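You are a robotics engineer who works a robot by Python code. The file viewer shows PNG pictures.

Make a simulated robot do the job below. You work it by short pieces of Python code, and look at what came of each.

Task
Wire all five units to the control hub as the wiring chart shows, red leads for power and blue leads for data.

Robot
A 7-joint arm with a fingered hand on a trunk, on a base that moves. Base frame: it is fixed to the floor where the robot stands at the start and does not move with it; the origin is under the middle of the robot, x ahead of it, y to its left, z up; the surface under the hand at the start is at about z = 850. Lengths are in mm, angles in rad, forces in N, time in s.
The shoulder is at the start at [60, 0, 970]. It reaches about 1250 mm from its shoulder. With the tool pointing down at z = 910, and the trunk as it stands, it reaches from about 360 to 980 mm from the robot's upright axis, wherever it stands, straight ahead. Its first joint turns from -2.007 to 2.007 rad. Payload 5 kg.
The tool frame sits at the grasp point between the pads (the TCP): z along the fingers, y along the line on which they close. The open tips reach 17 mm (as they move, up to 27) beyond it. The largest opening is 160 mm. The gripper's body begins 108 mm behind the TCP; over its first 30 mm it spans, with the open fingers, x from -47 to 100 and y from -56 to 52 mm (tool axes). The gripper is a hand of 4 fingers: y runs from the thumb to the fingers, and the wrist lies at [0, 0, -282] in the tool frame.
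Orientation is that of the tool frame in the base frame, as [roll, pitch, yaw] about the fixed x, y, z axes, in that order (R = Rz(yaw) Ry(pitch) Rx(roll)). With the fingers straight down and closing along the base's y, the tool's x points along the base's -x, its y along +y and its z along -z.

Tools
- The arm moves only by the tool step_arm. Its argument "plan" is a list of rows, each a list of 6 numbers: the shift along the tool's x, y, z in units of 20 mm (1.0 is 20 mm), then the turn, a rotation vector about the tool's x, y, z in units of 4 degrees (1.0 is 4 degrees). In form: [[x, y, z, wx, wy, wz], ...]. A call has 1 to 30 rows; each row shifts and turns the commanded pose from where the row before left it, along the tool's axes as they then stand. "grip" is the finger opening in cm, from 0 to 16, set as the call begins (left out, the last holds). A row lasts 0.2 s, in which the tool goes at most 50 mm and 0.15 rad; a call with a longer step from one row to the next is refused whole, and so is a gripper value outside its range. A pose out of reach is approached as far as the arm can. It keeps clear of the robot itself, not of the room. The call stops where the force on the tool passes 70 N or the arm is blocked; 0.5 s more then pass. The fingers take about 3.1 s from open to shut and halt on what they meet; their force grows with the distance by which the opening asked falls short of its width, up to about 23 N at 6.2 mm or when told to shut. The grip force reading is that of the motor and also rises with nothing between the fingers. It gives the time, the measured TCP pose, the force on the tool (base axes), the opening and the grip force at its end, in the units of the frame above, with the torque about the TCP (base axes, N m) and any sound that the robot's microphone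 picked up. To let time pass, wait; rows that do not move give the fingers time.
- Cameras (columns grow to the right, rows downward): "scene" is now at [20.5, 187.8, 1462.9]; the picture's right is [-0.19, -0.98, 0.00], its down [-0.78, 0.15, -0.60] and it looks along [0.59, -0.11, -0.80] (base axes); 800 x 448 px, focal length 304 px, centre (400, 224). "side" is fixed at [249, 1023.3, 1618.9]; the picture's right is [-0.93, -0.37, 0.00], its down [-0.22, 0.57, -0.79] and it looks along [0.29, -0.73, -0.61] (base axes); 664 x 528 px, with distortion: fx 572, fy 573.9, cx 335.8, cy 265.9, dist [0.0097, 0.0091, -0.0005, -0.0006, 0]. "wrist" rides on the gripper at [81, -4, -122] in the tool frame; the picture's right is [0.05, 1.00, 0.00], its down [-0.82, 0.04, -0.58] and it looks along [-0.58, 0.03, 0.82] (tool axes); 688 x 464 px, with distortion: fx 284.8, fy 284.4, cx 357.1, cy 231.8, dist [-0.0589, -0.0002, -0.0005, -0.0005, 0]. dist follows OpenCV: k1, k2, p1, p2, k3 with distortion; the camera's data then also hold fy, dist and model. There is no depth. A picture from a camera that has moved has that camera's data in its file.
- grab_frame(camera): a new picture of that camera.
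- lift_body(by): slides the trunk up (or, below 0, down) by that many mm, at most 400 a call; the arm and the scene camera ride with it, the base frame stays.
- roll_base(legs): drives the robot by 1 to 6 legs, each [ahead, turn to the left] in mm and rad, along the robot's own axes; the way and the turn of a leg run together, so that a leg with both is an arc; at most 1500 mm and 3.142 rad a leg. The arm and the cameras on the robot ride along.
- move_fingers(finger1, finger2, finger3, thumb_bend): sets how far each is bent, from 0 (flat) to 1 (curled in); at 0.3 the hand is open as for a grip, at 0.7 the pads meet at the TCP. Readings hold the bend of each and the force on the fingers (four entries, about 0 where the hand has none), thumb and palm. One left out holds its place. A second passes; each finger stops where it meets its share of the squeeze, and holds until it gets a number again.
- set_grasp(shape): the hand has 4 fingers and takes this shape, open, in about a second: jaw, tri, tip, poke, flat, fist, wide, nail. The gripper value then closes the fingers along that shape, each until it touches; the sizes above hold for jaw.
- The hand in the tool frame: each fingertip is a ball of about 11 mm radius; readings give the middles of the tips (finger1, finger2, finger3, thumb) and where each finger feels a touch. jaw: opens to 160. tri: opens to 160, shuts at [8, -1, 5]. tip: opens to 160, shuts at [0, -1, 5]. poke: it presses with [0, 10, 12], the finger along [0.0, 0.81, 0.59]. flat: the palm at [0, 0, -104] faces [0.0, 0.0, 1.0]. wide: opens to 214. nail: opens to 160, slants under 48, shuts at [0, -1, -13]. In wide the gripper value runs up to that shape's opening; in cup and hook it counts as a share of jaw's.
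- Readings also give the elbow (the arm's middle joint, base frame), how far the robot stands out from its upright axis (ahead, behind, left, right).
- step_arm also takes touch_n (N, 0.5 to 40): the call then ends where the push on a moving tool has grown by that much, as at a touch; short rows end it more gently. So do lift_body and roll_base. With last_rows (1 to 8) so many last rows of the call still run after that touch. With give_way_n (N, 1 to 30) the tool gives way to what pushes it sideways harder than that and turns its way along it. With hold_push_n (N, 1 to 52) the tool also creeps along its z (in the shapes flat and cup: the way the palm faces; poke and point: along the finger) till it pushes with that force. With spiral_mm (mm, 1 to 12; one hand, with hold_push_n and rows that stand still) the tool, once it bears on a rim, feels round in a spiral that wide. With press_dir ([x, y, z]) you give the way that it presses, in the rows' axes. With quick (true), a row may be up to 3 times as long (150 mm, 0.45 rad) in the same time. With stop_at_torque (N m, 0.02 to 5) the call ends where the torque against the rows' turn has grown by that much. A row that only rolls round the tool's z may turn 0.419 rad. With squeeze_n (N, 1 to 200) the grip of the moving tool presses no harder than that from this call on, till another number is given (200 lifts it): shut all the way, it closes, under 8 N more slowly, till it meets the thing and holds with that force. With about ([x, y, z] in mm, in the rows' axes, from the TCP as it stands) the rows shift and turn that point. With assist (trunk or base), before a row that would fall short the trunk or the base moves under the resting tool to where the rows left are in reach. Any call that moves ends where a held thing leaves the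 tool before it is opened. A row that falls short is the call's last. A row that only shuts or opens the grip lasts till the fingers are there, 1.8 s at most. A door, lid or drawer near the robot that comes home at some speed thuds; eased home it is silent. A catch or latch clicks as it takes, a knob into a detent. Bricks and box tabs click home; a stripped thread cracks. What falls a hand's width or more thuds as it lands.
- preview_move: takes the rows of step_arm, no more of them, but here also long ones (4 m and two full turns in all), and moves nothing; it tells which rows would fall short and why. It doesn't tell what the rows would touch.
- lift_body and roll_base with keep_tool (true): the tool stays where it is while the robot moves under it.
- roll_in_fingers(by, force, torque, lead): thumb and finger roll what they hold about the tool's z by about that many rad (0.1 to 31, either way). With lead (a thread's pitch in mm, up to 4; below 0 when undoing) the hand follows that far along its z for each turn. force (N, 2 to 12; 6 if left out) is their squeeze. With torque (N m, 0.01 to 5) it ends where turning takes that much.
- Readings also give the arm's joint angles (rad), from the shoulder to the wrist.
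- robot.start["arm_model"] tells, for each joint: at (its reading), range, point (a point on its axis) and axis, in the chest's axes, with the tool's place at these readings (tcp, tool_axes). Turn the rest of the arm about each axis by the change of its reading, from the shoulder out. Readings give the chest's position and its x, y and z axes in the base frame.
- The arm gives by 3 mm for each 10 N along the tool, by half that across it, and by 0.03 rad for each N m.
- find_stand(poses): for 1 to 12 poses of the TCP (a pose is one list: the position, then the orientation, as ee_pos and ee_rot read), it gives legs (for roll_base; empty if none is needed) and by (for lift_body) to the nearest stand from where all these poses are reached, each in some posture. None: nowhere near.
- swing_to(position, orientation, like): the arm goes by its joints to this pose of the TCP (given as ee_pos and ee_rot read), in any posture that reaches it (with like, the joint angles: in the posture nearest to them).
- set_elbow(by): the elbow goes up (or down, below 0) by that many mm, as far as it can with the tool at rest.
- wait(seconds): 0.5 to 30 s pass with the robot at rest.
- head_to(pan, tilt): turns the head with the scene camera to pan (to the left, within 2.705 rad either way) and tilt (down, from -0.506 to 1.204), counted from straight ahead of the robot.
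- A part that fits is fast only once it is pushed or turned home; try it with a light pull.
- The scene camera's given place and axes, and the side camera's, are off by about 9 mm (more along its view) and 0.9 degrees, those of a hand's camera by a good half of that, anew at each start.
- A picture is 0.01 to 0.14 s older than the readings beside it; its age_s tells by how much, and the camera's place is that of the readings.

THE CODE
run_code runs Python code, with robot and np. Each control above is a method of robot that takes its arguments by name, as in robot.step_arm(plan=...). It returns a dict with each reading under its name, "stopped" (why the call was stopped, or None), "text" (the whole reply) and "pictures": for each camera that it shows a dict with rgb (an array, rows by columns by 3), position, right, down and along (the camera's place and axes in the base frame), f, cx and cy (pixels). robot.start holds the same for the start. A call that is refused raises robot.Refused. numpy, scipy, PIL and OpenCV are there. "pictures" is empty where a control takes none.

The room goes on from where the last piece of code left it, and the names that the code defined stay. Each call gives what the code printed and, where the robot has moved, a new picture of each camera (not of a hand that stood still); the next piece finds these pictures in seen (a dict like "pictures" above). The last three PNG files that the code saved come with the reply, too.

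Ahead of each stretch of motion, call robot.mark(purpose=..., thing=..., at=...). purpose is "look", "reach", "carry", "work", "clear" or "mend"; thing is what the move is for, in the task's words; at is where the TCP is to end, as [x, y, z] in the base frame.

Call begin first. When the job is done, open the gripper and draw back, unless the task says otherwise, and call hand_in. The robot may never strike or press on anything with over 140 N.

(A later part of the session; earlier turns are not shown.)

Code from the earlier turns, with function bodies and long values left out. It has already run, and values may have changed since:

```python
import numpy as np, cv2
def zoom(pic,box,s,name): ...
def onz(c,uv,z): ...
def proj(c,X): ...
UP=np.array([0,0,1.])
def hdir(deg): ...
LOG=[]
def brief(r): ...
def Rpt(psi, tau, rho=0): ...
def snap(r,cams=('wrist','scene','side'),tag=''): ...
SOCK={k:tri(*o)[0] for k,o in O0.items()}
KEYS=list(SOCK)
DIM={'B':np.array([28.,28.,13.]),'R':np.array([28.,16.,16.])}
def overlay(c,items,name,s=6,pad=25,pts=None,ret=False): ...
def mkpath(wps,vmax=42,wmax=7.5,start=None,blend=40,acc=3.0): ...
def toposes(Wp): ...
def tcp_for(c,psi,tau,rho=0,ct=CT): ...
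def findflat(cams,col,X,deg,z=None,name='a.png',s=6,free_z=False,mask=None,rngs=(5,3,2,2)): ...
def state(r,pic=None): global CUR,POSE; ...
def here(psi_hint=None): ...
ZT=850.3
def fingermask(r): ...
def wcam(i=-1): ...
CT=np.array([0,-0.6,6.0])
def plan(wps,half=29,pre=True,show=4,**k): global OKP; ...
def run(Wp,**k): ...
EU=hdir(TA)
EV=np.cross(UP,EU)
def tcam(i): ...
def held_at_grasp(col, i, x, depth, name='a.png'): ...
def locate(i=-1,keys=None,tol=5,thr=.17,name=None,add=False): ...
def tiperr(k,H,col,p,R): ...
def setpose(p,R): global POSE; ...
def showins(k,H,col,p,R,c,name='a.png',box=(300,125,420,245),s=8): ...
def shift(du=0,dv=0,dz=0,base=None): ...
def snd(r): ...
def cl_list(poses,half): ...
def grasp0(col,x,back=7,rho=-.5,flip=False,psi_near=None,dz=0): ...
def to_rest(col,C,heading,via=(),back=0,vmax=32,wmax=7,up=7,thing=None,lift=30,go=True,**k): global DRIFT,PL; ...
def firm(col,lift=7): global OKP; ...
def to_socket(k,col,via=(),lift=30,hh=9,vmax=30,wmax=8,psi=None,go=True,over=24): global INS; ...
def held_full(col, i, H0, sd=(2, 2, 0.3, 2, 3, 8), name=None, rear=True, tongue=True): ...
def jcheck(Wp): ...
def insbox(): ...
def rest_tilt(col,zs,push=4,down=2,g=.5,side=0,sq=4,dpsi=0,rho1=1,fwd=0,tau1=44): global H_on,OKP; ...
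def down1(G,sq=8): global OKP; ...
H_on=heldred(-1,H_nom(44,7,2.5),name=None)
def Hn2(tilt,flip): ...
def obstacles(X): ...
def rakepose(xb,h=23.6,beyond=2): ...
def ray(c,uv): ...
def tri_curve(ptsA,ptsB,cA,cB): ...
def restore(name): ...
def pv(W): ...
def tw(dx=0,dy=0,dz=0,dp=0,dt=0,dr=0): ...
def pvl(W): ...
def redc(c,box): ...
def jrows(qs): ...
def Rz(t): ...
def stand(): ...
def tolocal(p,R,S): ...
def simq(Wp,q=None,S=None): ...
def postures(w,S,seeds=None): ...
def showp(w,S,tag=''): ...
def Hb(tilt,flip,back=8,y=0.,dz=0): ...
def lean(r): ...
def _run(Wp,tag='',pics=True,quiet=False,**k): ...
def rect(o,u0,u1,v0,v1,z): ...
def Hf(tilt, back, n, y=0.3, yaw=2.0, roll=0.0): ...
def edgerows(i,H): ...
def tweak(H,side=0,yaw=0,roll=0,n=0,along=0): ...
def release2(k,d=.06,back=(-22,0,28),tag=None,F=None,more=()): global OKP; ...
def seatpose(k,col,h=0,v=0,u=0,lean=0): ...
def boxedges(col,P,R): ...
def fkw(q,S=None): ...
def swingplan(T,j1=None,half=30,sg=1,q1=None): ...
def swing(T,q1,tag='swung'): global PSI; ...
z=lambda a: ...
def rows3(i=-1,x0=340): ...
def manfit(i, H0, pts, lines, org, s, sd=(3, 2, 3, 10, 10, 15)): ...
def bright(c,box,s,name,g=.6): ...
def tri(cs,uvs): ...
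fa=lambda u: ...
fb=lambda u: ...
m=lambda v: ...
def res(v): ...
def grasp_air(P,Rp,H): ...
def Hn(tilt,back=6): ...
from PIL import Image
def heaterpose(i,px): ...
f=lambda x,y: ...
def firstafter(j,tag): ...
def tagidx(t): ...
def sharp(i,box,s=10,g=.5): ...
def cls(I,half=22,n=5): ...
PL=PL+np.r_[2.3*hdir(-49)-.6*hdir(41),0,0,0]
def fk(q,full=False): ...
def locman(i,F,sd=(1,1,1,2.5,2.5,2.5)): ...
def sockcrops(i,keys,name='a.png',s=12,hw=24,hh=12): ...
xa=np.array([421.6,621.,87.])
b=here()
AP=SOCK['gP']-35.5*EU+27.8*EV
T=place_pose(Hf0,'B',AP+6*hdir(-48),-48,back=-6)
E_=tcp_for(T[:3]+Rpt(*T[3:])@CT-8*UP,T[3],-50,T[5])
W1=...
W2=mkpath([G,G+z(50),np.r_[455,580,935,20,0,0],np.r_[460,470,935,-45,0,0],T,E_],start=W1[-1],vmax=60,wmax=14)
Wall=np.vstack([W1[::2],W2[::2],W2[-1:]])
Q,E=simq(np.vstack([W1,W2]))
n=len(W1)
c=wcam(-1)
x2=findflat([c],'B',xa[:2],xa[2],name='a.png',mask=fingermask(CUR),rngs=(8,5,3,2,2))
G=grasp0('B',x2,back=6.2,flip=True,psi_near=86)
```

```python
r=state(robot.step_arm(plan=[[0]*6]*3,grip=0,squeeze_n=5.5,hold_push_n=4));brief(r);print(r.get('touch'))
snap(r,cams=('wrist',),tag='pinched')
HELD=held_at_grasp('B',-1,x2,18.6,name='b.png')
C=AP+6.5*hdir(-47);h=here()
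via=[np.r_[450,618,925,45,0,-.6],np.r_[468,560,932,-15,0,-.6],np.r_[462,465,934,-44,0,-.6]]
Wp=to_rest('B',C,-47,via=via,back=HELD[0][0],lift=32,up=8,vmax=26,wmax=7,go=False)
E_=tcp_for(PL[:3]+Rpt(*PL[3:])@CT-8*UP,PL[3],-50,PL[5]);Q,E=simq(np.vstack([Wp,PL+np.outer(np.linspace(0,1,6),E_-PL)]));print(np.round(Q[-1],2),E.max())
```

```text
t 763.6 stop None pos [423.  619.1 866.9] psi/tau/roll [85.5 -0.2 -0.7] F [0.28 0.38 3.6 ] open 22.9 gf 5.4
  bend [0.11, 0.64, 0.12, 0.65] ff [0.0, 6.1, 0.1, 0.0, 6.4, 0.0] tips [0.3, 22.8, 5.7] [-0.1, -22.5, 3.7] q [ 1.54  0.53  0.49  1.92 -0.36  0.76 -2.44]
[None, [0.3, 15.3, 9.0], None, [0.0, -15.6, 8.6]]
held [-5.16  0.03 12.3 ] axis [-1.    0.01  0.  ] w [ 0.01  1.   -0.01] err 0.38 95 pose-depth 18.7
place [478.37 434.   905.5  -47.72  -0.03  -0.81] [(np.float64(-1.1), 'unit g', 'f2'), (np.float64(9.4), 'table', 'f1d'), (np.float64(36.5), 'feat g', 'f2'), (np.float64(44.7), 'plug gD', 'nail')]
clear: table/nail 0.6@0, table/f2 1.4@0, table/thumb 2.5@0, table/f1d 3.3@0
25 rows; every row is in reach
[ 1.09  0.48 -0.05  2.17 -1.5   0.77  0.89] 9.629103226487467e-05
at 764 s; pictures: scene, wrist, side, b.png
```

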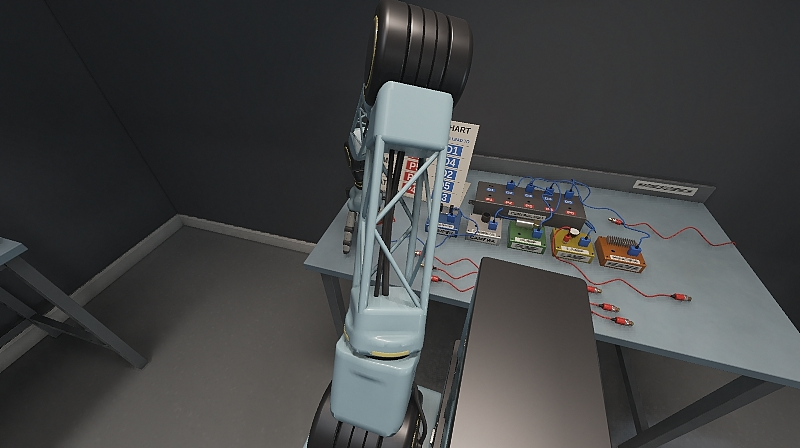

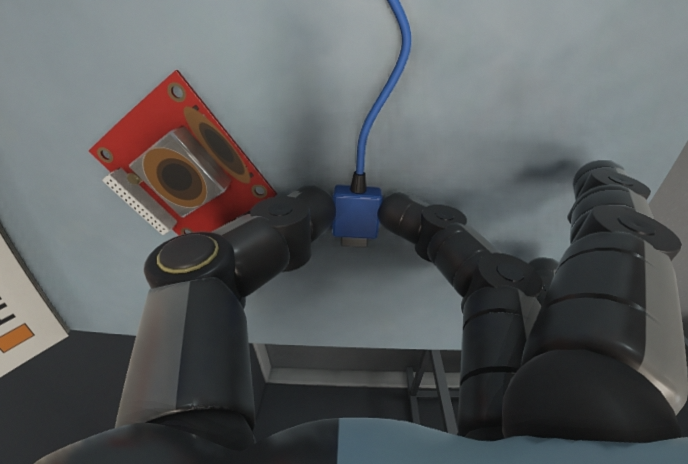

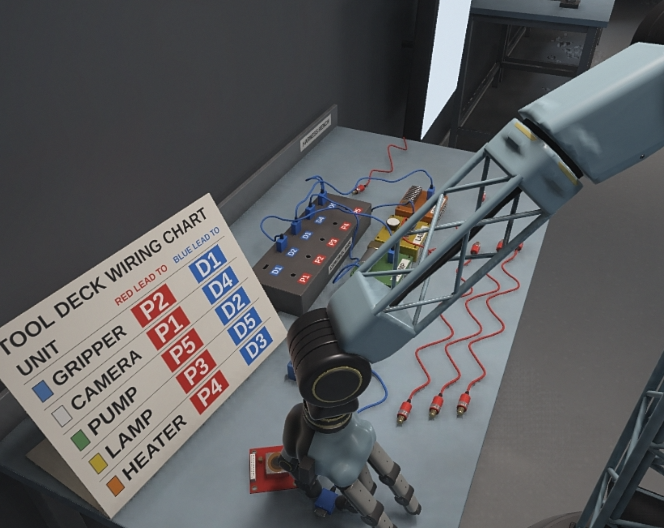

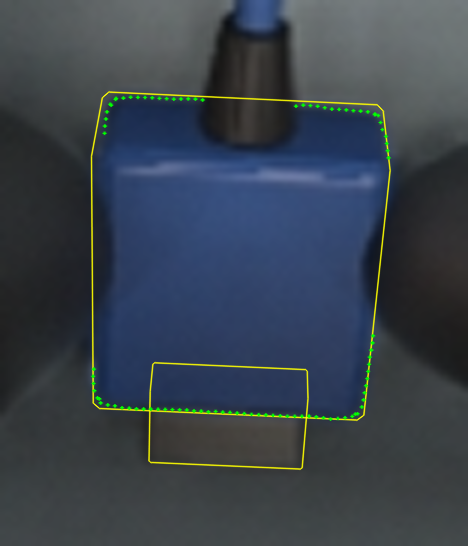

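```python
robot.mark(purpose='carry',thing='blue lead of the gripper',at=PL[:3].round().tolist())
r=run(Wp,tag='over rest');print(r.get('touch'))
p,R,c=locate(-1,None,thr=.2);print(p-POSE[0]);setpose(p,R);print(here()-PL)
H1=held_full('B',-1,HELD,sd=(2,2,.5,3,4,10),name='a.png',tongue=False)
cor=np.array([SOCK['gP']+u*EU+v*EV for u,v in[(-35.5,-78),(61,-78),(61,27.8),(-35.5,27.8)]]);overlay(c,[cor],'b.png',5,60)
```

```text
t 769.2 stop None pos [477.2 433.3 911.7] psi/tau/roll [-47.5   0.1  -1.3] F [ 0.3 -1.2 -0.1] open 22.3 gf 5.1
  bend [0.25, 0.64, 0.25, 0.65] ff [0.0, 4.7, 0.1, 0.0, 4.6, 0.1] tips [0.3, 22.8, 5.7] [-0.1, -22.5, 3.7] q [ 1.41  0.48 -0.06  1.81  0.02  0.87 -0.75]
  miss [-0.45 -0.87 -0.37  0.3  -0.03 -0.45] []
[None, [-0.1, 14.1, 5.8], None, [-1.1, -11.5, 5.5]]
locate [-0.04  0.32 -0.21 -0.87 -0.1   0.01] {'P1': (np.float64(0.15), [-0.0, 0.0])}
[ 0.14 -0.2   0.43]
[-0.31 -1.07  8.06  0.3  -0.08 -0.45]
full [ 0.98  0.37 -0.05 -0.66 -1.31  3.71  0.11] held [-5.73  0.22 12.68] axis [-1.   -0.01  0.07] w [-0.01  1.   -0.  ] 49 0 err 0.07
at 769 s; pictures: scene, wrist, side, a.png, b.png
```

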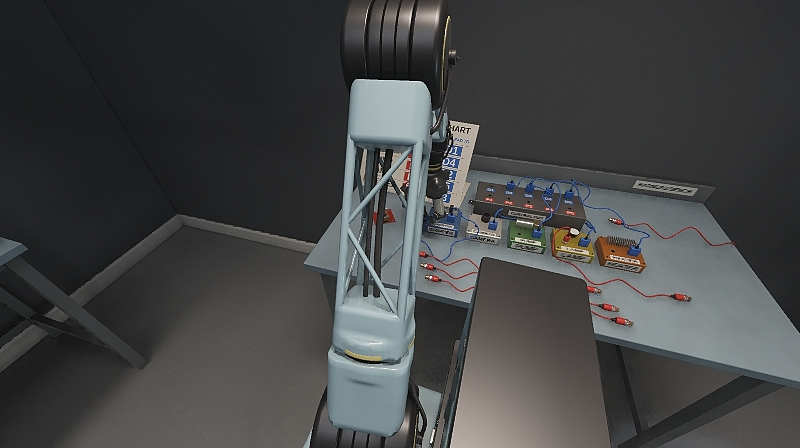

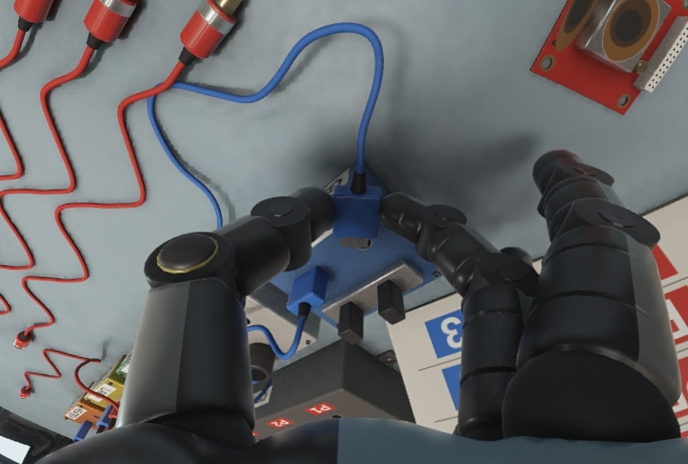

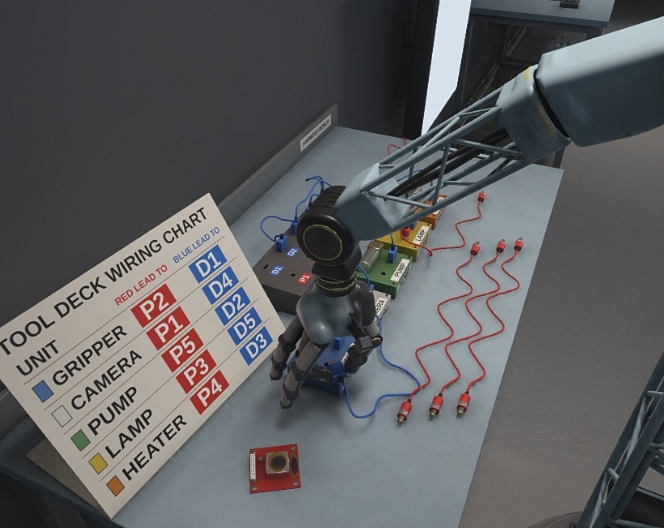

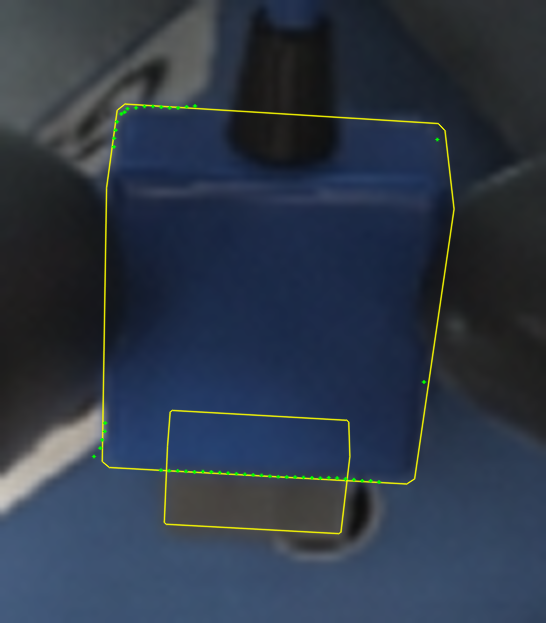

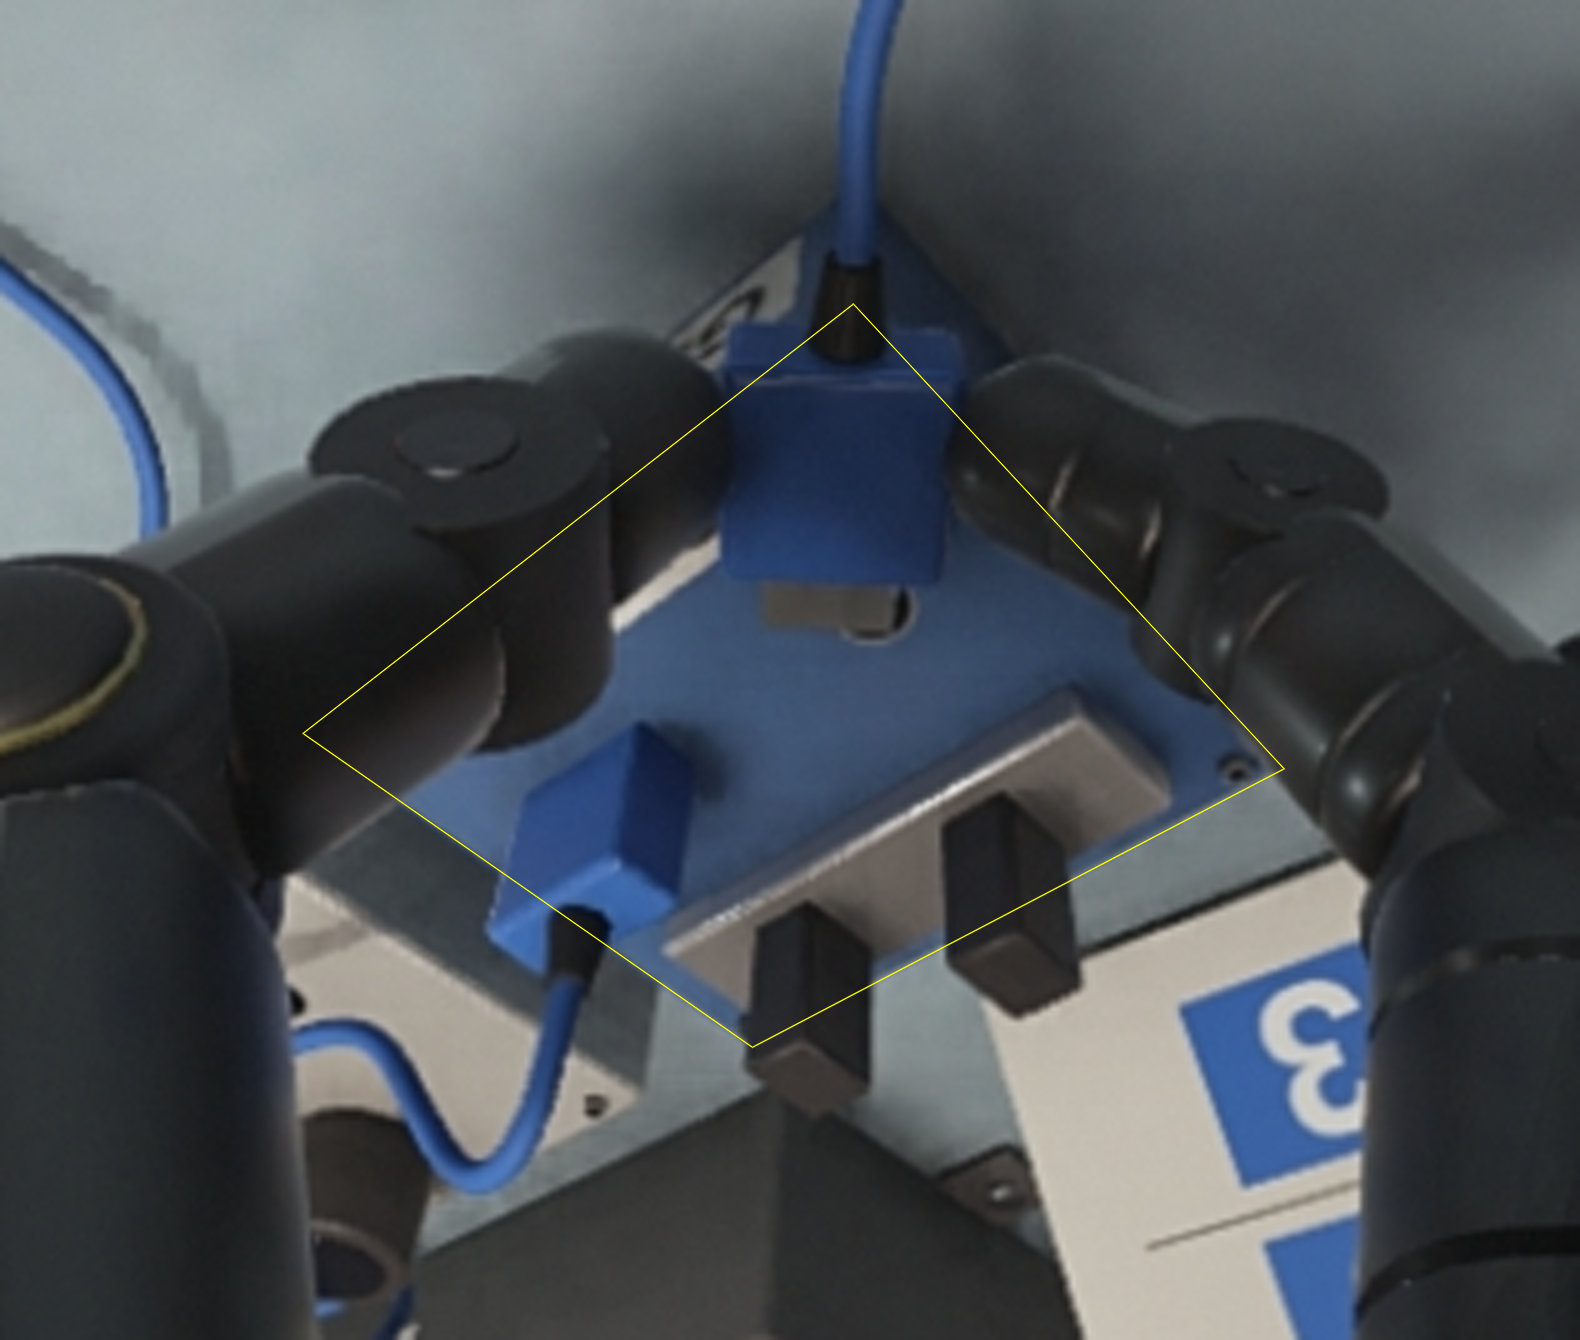

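```python
zoom(LOG[-1]['wrist'],(110,50,230,140),8,'b.png')
HELD=H1 if abs(H1[1][2,0])<.1 else HELD
hp=rest_tilt('B',886.9,push=3.8,down=4.0,g=.9,fwd=0,tau1=49,rho1=1)
```

```text
contact True dz -2.1 dxy [0.72 0.45]
t 775.2 stop None pos [475.8 438.5 896. ] psi/tau/roll [-47.6 -49.    1.2] F [-2.1  1.4  3.2] open 20.9 gf 4.0
  bend [0.19, 0.65, 0.19, 0.66] ff [0.0, 4.1, 0.0, 0.0, 3.4, 0.0] tips [-0.4, 20.9, 6.1] [0.8, -19.8, 4.2] q [ 1.09  0.47 -0.06  2.18 -1.51  0.73  0.92]
  miss [-0.17  0.46  1.91 -0.22 -0.07  0.13] []
[None, [-1.1, 17.4, 11.8], None, [-1.1, -15.4, 8.3]]
locate [0. 0. 0. 0. 0. 0.] {}
full [-0.03  0.78 -0.69 -0.46  1.07 -6.15 -0.02] held [-5.51  0.35  8.95] axis [-0.73  0.02  0.68] w [0.03 1.   0.01] 44 0 err 0.34
pinch height 4.0 plug ypr [-46.65  -6.14  -0.52] tips [array([-5.3, 20.7, -0.8]), array([ -8.3, -20. ,  -1.4])] lowest -1.5
at 775 s; pictures: scene, wrist, side, b.png, a.png
```

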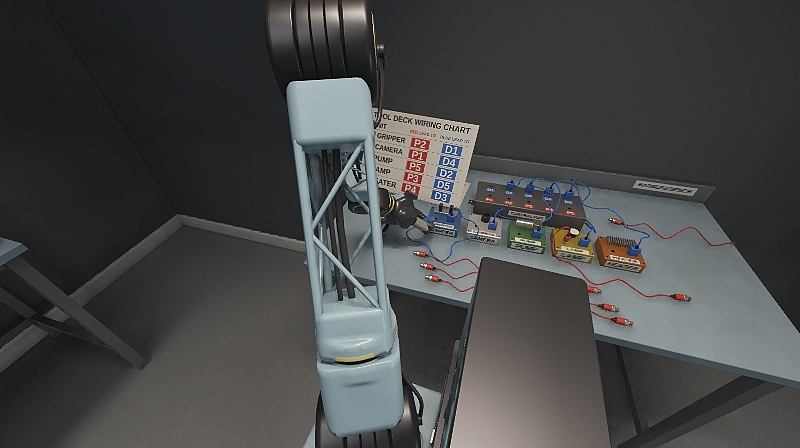

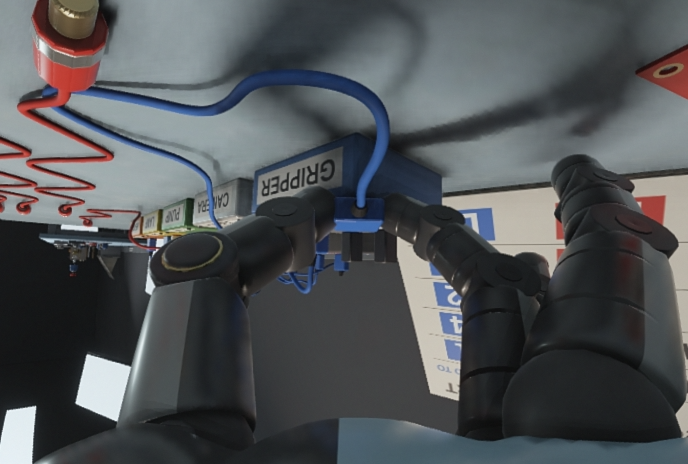

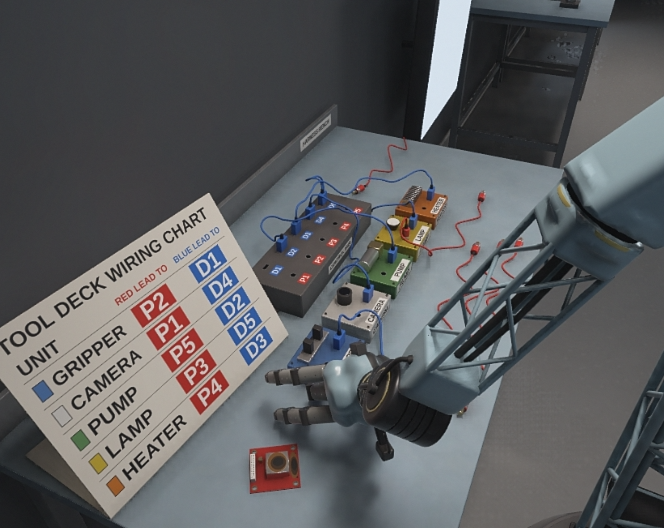

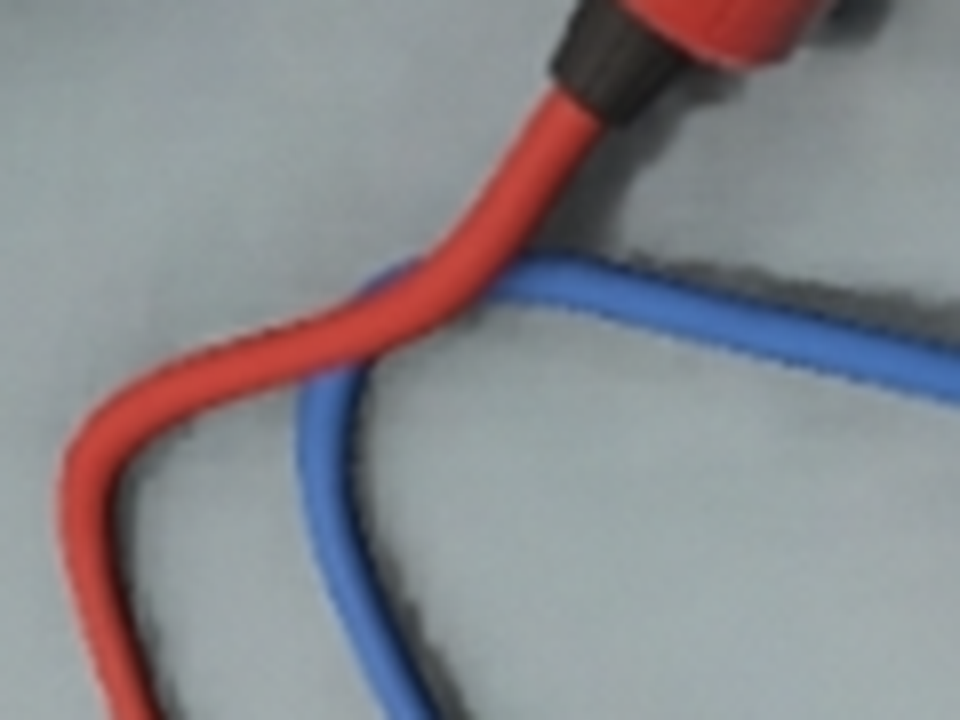

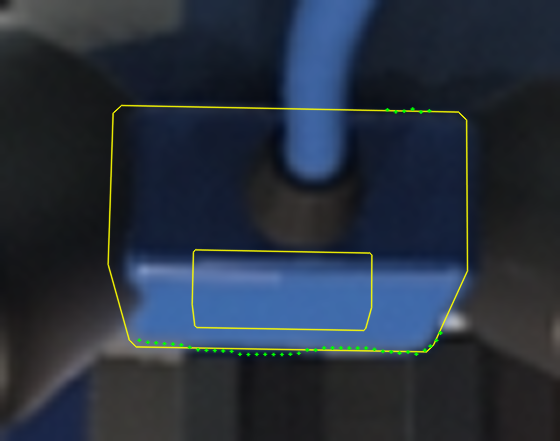

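```python
HELD=H_on
robot.mark(purpose='carry',thing='blue lead of the gripper',at=(here()[:3]+[0,0,12]).round().tolist())
r=firm('B',12)
HELD=held_full('B',-1,HELD,sd=(.7,2,2,4,3,8),name=None,tongue=False)
c=tcam(-1);org=np.array([320,180]);s=14
im=c['rgb'][180:245,320:400].astype(float);im=(255*np.clip(im/200,0,1)**.5).astype(np.uint8);im=cv2.resize(im,None,fx=s,fy=s,interpolation=cv2.INTER_CUBIC);Image.fromarray(im).save('a.png')
def corners(H,c,org,s):
    return {(i,j,k):np.round((proj(c,H[0]+H[1]@(np.array([i,j,k])*DIM['B']/2))-org+.5)*s-.5).astype(int).tolist() for i in(-1,1) for j in(-1,1) for k in(-1,1)}
print(corners(HELD,c,org,s),HELD[1][:,2])
```

```text
t 777.9 stop None pos [476.3 440.2 907.7] psi/tau/roll [-47.7 -48.9   1.1] F [ 0.09 -0.05 -0.37] open 132.6 gf 14.5
  bend [0.01, 0.66, 0.0, 0.66] ff [0.0, 14.3, 0.0, 0.0, 14.4, 0.0] tips [-0.1, 18.9, 5.1] [0.0, -19.3, 3.0] q [ 1.09  0.45 -0.06  2.18 -1.48  0.74  0.88]
[None, [0.0, 14.4, 4.6], None, [0.3, -12.6, 4.6]]
full [ 0.02 -0.4   0.49  0.46 -0.43 -2.06 -0.01] held [-5.98 -0.09  8.39] axis [-0.76  0.01  0.65] w [0.02 1.   0.01] 35 0 err 0.11
{(-1, -1, -1): [161, 237], (-1, -1, 1): [146, 569], (-1, 1, -1): [869, 258], (-1, 1, 1): [870, 589], (1, -1, -1): [198, 464], (1, -1, 1): [187, 747], (1, 1, -1): [796, 481], (1, 1, 1): [795, 763]} [-0.65  0.02 -0.76]
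at 778 s; pictures: scene, wrist, side, a.png
```

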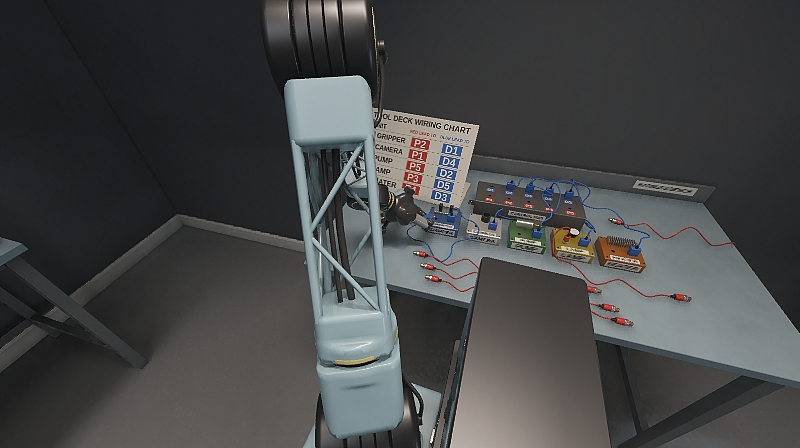

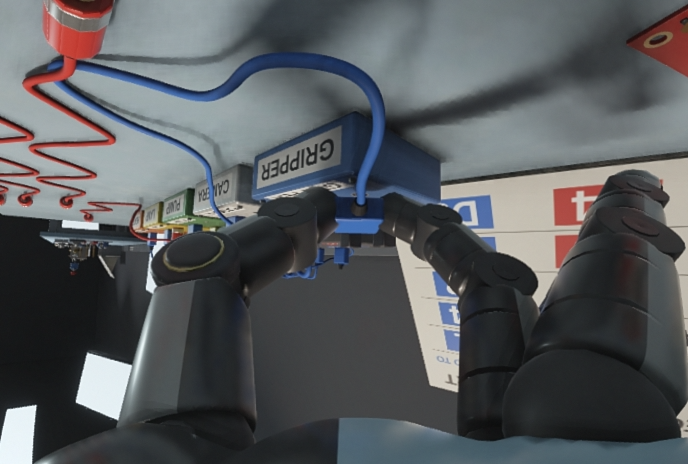

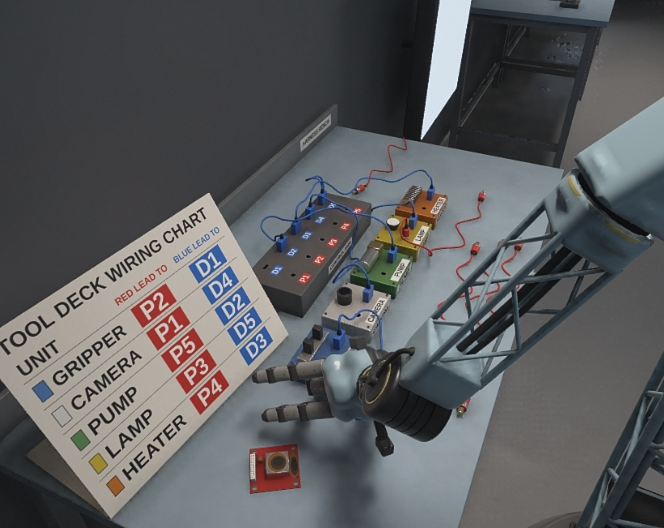

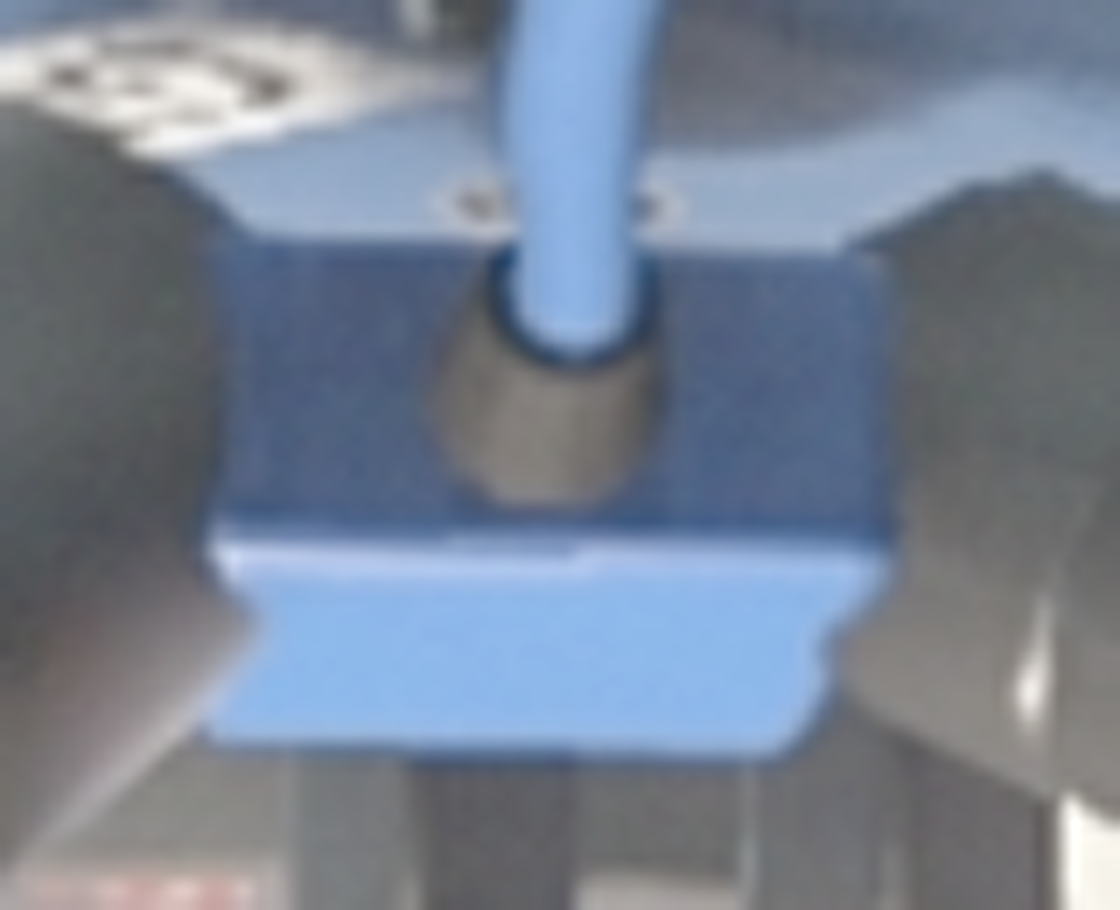

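```python
HELD=manfit(-1,HELD,[((-13.9,0,0),(548,402))],[((-13.9,-13,-6.3),(-13.9,13,-6.3),(300,238)),((-13.9,-13,-6.3),(-13.9,13,-6.3),(800,251)),((13.5,-13,5.9),(13.5,13,5.9),(250,747)),((13.5,-13,5.9),(13.5,13,5.9),(740,760)),((-13.9,12.95,-5),(-13.9,12.95,5),(892,400)),((13,12.95,5),(13,12.95,-5),(800,735))],org,14,sd=(1,2,2,4,8,4))
h=here()
Wp=plan([h+[6,0,45,0,0,0],np.r_[490,425,1050,-62,-18,0]],22,vmax=30,wmax=7,blend=30)
robot.mark(purpose='carry',thing='blue lead of the gripper to socket D1',at=[707,233,950])
r=run(Wp,pics=False,grip=0,squeeze_n=200)
r=state(robot.move_fingers(finger1=0,finger3=0));brief(r)
r=state(robot.roll_base(legs=[[-185,0]]));brief(r);lean(r);print(r['robot x, y, heading'],here())
snap(r,tag='rolled')
```

```text
res [-0.4  0.2  0.2  0.  -0.1  0.1  0.3 -0. ] held [-6.21  0.51  8.61] axis [-0.77 -0.02  0.63] w [0.   1.   0.04] tilt 39.2
clear: unit g/thumb 8.2@0, unit g/nail 9.2@0, unit g/f2 9.6@0, table/f1 34.4@0
9 rows; every row is in reach
t 780.2 stop None pos [ 487.9  424.6 1048.7] psi/tau/roll [-61.5 -18.1  -0. ] F [ 0.2 -0.3  0.2] open 17.9 gf 22.9
  bend [0.18, 0.66, 0.25, 0.66] ff [0.0, 19.9, 0.0, 0.1, 19.9, 0.0] tips [-0.1, 18.9, 5.1] [0.0, -19.3, 3.0] q [ 1.46  0.3   0.13  1.78 -0.4   0.98 -0.15]
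  miss [-1.09 -1.65 -0.34  0.38 -0.12 -0.04] []
t 781.3 stop None pos [ 488.   424.2 1048.7] psi/tau/roll [-61.8 -18.   -0. ] F [ 0.   -0.05 -0.43] open 110.7 gf 19.8
  bend [0.18, 0.66, 0.06, 0.66] ff [0.0, 19.8, 0.0, 0.1, 19.9, 0.1] tips [-0.1, 18.9, 5.1] [0.0, -19.3, 3.0] q [ 1.46  0.3   0.13  1.78 -0.4   0.98 -0.15]
t 783.1 stop None pos [ 469.3  237.2 1048.2] psi/tau/roll [-61.7 -18.    0. ] F [ 0.8 -1.  -0.9] open 110.5 gf 19.9
  bend [0.18, 0.66, 0.04, 0.66] ff [0.0, 19.8, 0.0, 0.1, 19.9, 0.1] tips [-0.1, 18.9, 5.1] [0.0, -19.3, 3.0] q [ 1.46  0.3   0.13  1.78 -0.4   0.98 -0.15]
[-184.5, 180.9, 1.472] [ 470.69  237.2  1049.83  -61.82  -18.1    -0.01]
at 784 s; pictures: scene, wrist, side
```

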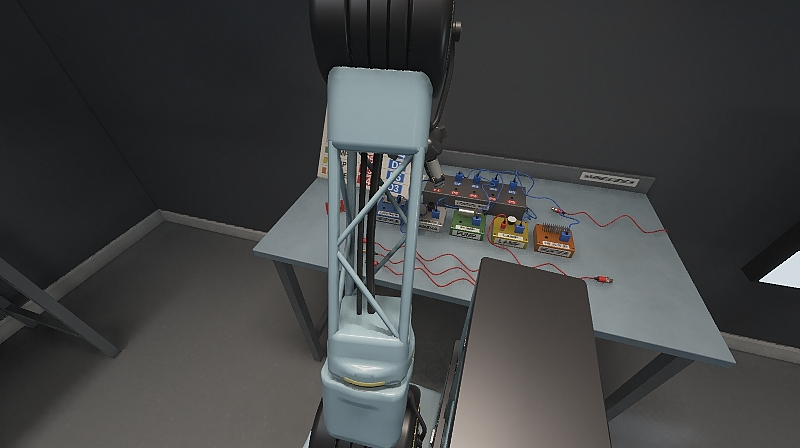

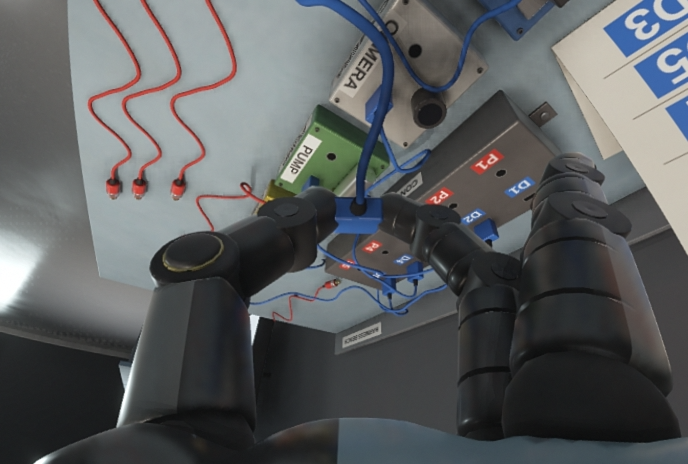

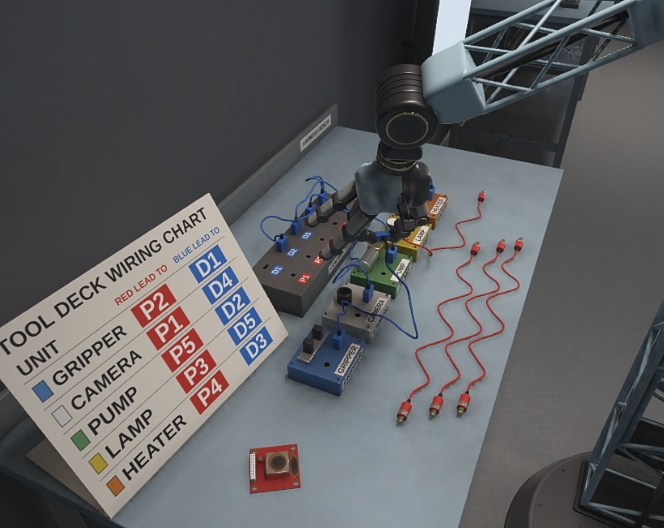

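```python
r=state(robot.move_fingers(finger1=0,finger3=0));brief(r)
snap(r,cams=('wrist',),tag='straight')
HELD=held_full('B',-1,HELD,sd=(.5,1.5,1.5,3,3,5),name='a.png',tongue=False)
via=[np.r_[530,235,1060,-115,5,0],np.r_[650,235,1040,-172,32,0]]
Wp=to_socket('D1','B',via=via,lift=0,go=False,over=40,wmax=8.2,hh=10);jcheck(Wp)
```

```text
t 785.6 stop None pos [ 470.1  237.8 1049.3] psi/tau/roll [-61.9 -18.   -0. ] F [-0.16 -0.07 -0.01] open 110.5 gf 19.7
  bend [0.18, 0.66, 0.03, 0.66] ff [0.0, 20.0, 0.0, 0.0, 19.9, 0.0] tips [-0.1, 18.9, 5.1] [0.0, -19.3, 3.0] q [ 1.45  0.3   0.13  1.78 -0.4   0.98 -0.14]
full [ 0.01 -0.69 -0.03 -0.36 -0.78  1.2   0.01] held [-6.15 -0.26  8.76] axis [-0.76 -0.04  0.65] w [-0.    1.    0.05] 35 0 err 0.13
ins [ 707.84  233.31  954.6  -185.45   49.6     2.14] [(np.float64(3.4), 'hub', 'f3'), (np.float64(7.3), 'plug D2', 'f2'), (np.float64(11.1), 'chart', 'thumb'), (np.float64(19.1), 'plug D3', 'f3')]
clear: chart/thumb 11.1@21, plug D3/f3 22.0@22, plug D2/f2 24.6@22, hub/f3 30.9@22
22 rows; every row is in reach
joint margins [0.15 0.62 2.29 0.79 2.46 0.82 1.64] j2min 0.31 ikerr 0.000 end [ 1.27  0.61 -0.23  1.75  0.35 -0.06  1.36]
at 786 s; pictures: scene, wrist, side, a.png
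```

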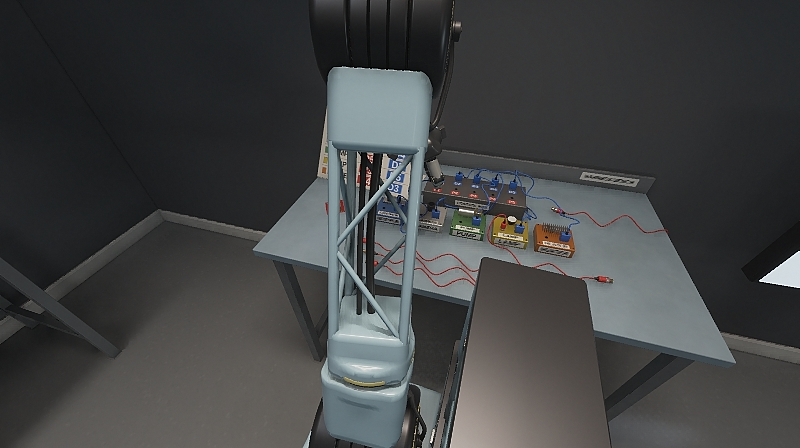

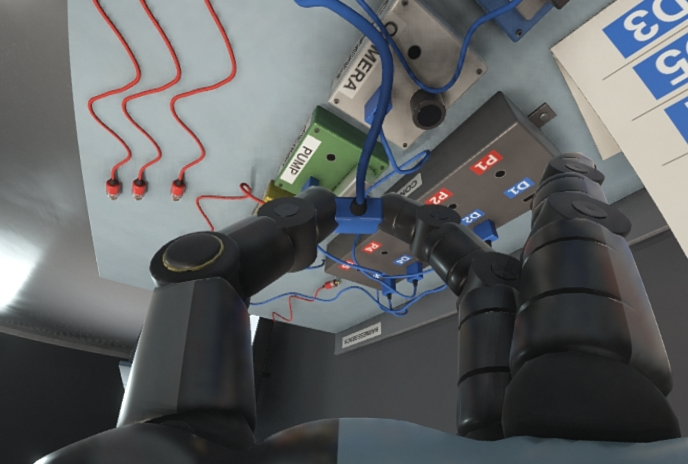

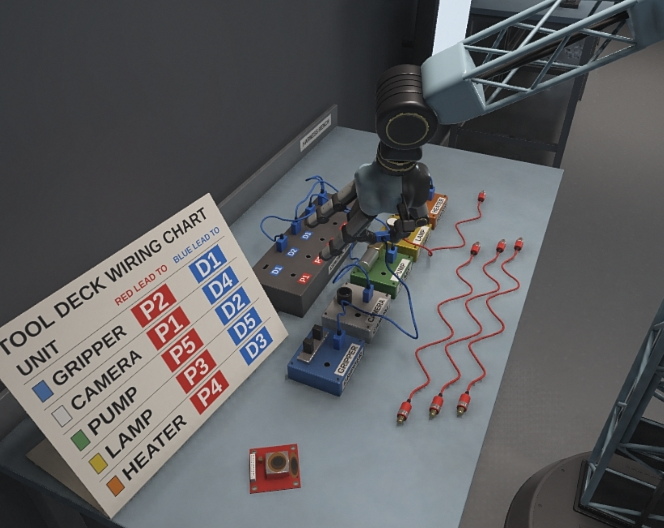

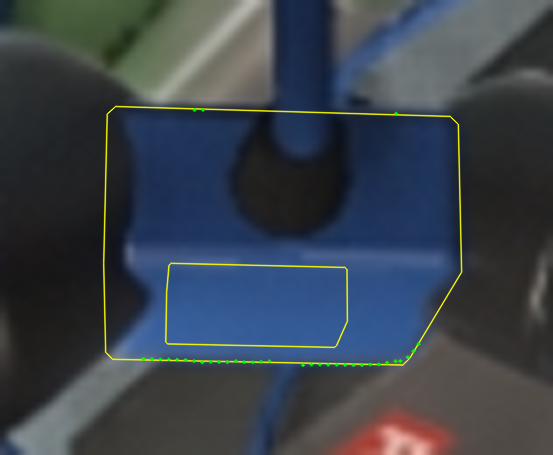

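```python
HELD=tweak(HELD,side=.55,yaw=0)
r=to_socket('D1','B',via=via,lift=0,over=40,wmax=8.2,hh=11)
p,R,c=locate(-1,[q for q in KEYS],thr=.22);setpose(p,R)
e=tiperr('D1',HELD,'B',p,R);showins('D1',HELD,'B',p,R,c,s=7,box=insbox())
def rearview(i,H,name='b.png',s=14):
    c=tcam(i);im=c['rgb'][180:245,320:400].astype(float);im=(255*np.clip(im/np.percentile(im,99),0,1)**.6).astype(np.uint8);im=cv2.resize(im,None,fx=s,fy=s,interpolation=cv2.INTER_CUBIC);Image.fromarray(im).save(name)
    print(corners(H,c,np.array([320,180]),s),np.round((proj(c,H[0]+np.outer([-13.9,-24,22.9],H[1][:,0]))-[320,180]+.5)*s-.5))
rearview(-1,HELD)
```

```text
ins [ 707.89  233.86  955.58 -185.45   49.6     2.14] [(np.float64(3.4), 'hub', 'f3'), (np.float64(7.7), 'plug D2', 'f2'), (np.float64(10.6), 'chart', 'thumb'), (np.float64(19.1), 'plug D3', 'f3')]
clear: chart/thumb 10.6@21, plug D3/f3 22.4@22, plug D2/f2 25.6@22, hub/f3 31.9@22
22 rows; every row is in reach
t 791.1 stop None pos [708.1 234.1 956.3] psi/tau/roll [174.5  49.7   2. ] F [0.6 0.9 0.1] open 110.4 gf 19.8
  bend [0.18, 0.66, 0.03, 0.66] ff [0.1, 19.9, 0.0, 0.0, 19.9, 0.0] tips [-0.1, 18.9, 5.1] [0.0, -19.3, 3.0] q [ 1.29  0.6  -0.21  1.75  0.4  -0.07  1.3 ]
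  miss [ 1.55  0.35  0.91  0.01  0.02 -0.17] []
[None, [0.0, 14.0, 5.3], None, [0.2, -12.4, 3.3]]
locate [ 2.42  0.64 -0.17 -0.73  1.51 -0.51] {'P1': (np.float64(0.08), [0.0, 0.0])}
tip rel. socket (u,v,h) [ 0.74 -2.15 12.08] lean u,v [-0.01  0.08] yaw 0.0
{(-1, -1, -1): [187, 235], (-1, -1, 1): [180, 567], (-1, 1, -1): [891, 256], (-1, 1, 1): [899, 584], (1, -1, -1): [188, 466], (1, -1, 1): [182, 750], (1, 1, -1): [783, 481], (1, 1, 1): [788, 762]} [[542. 408.]
 [567. 314.]
 [473. 667.]]
at 791 s; pictures: scene, wrist, side, a.png, b.png
```

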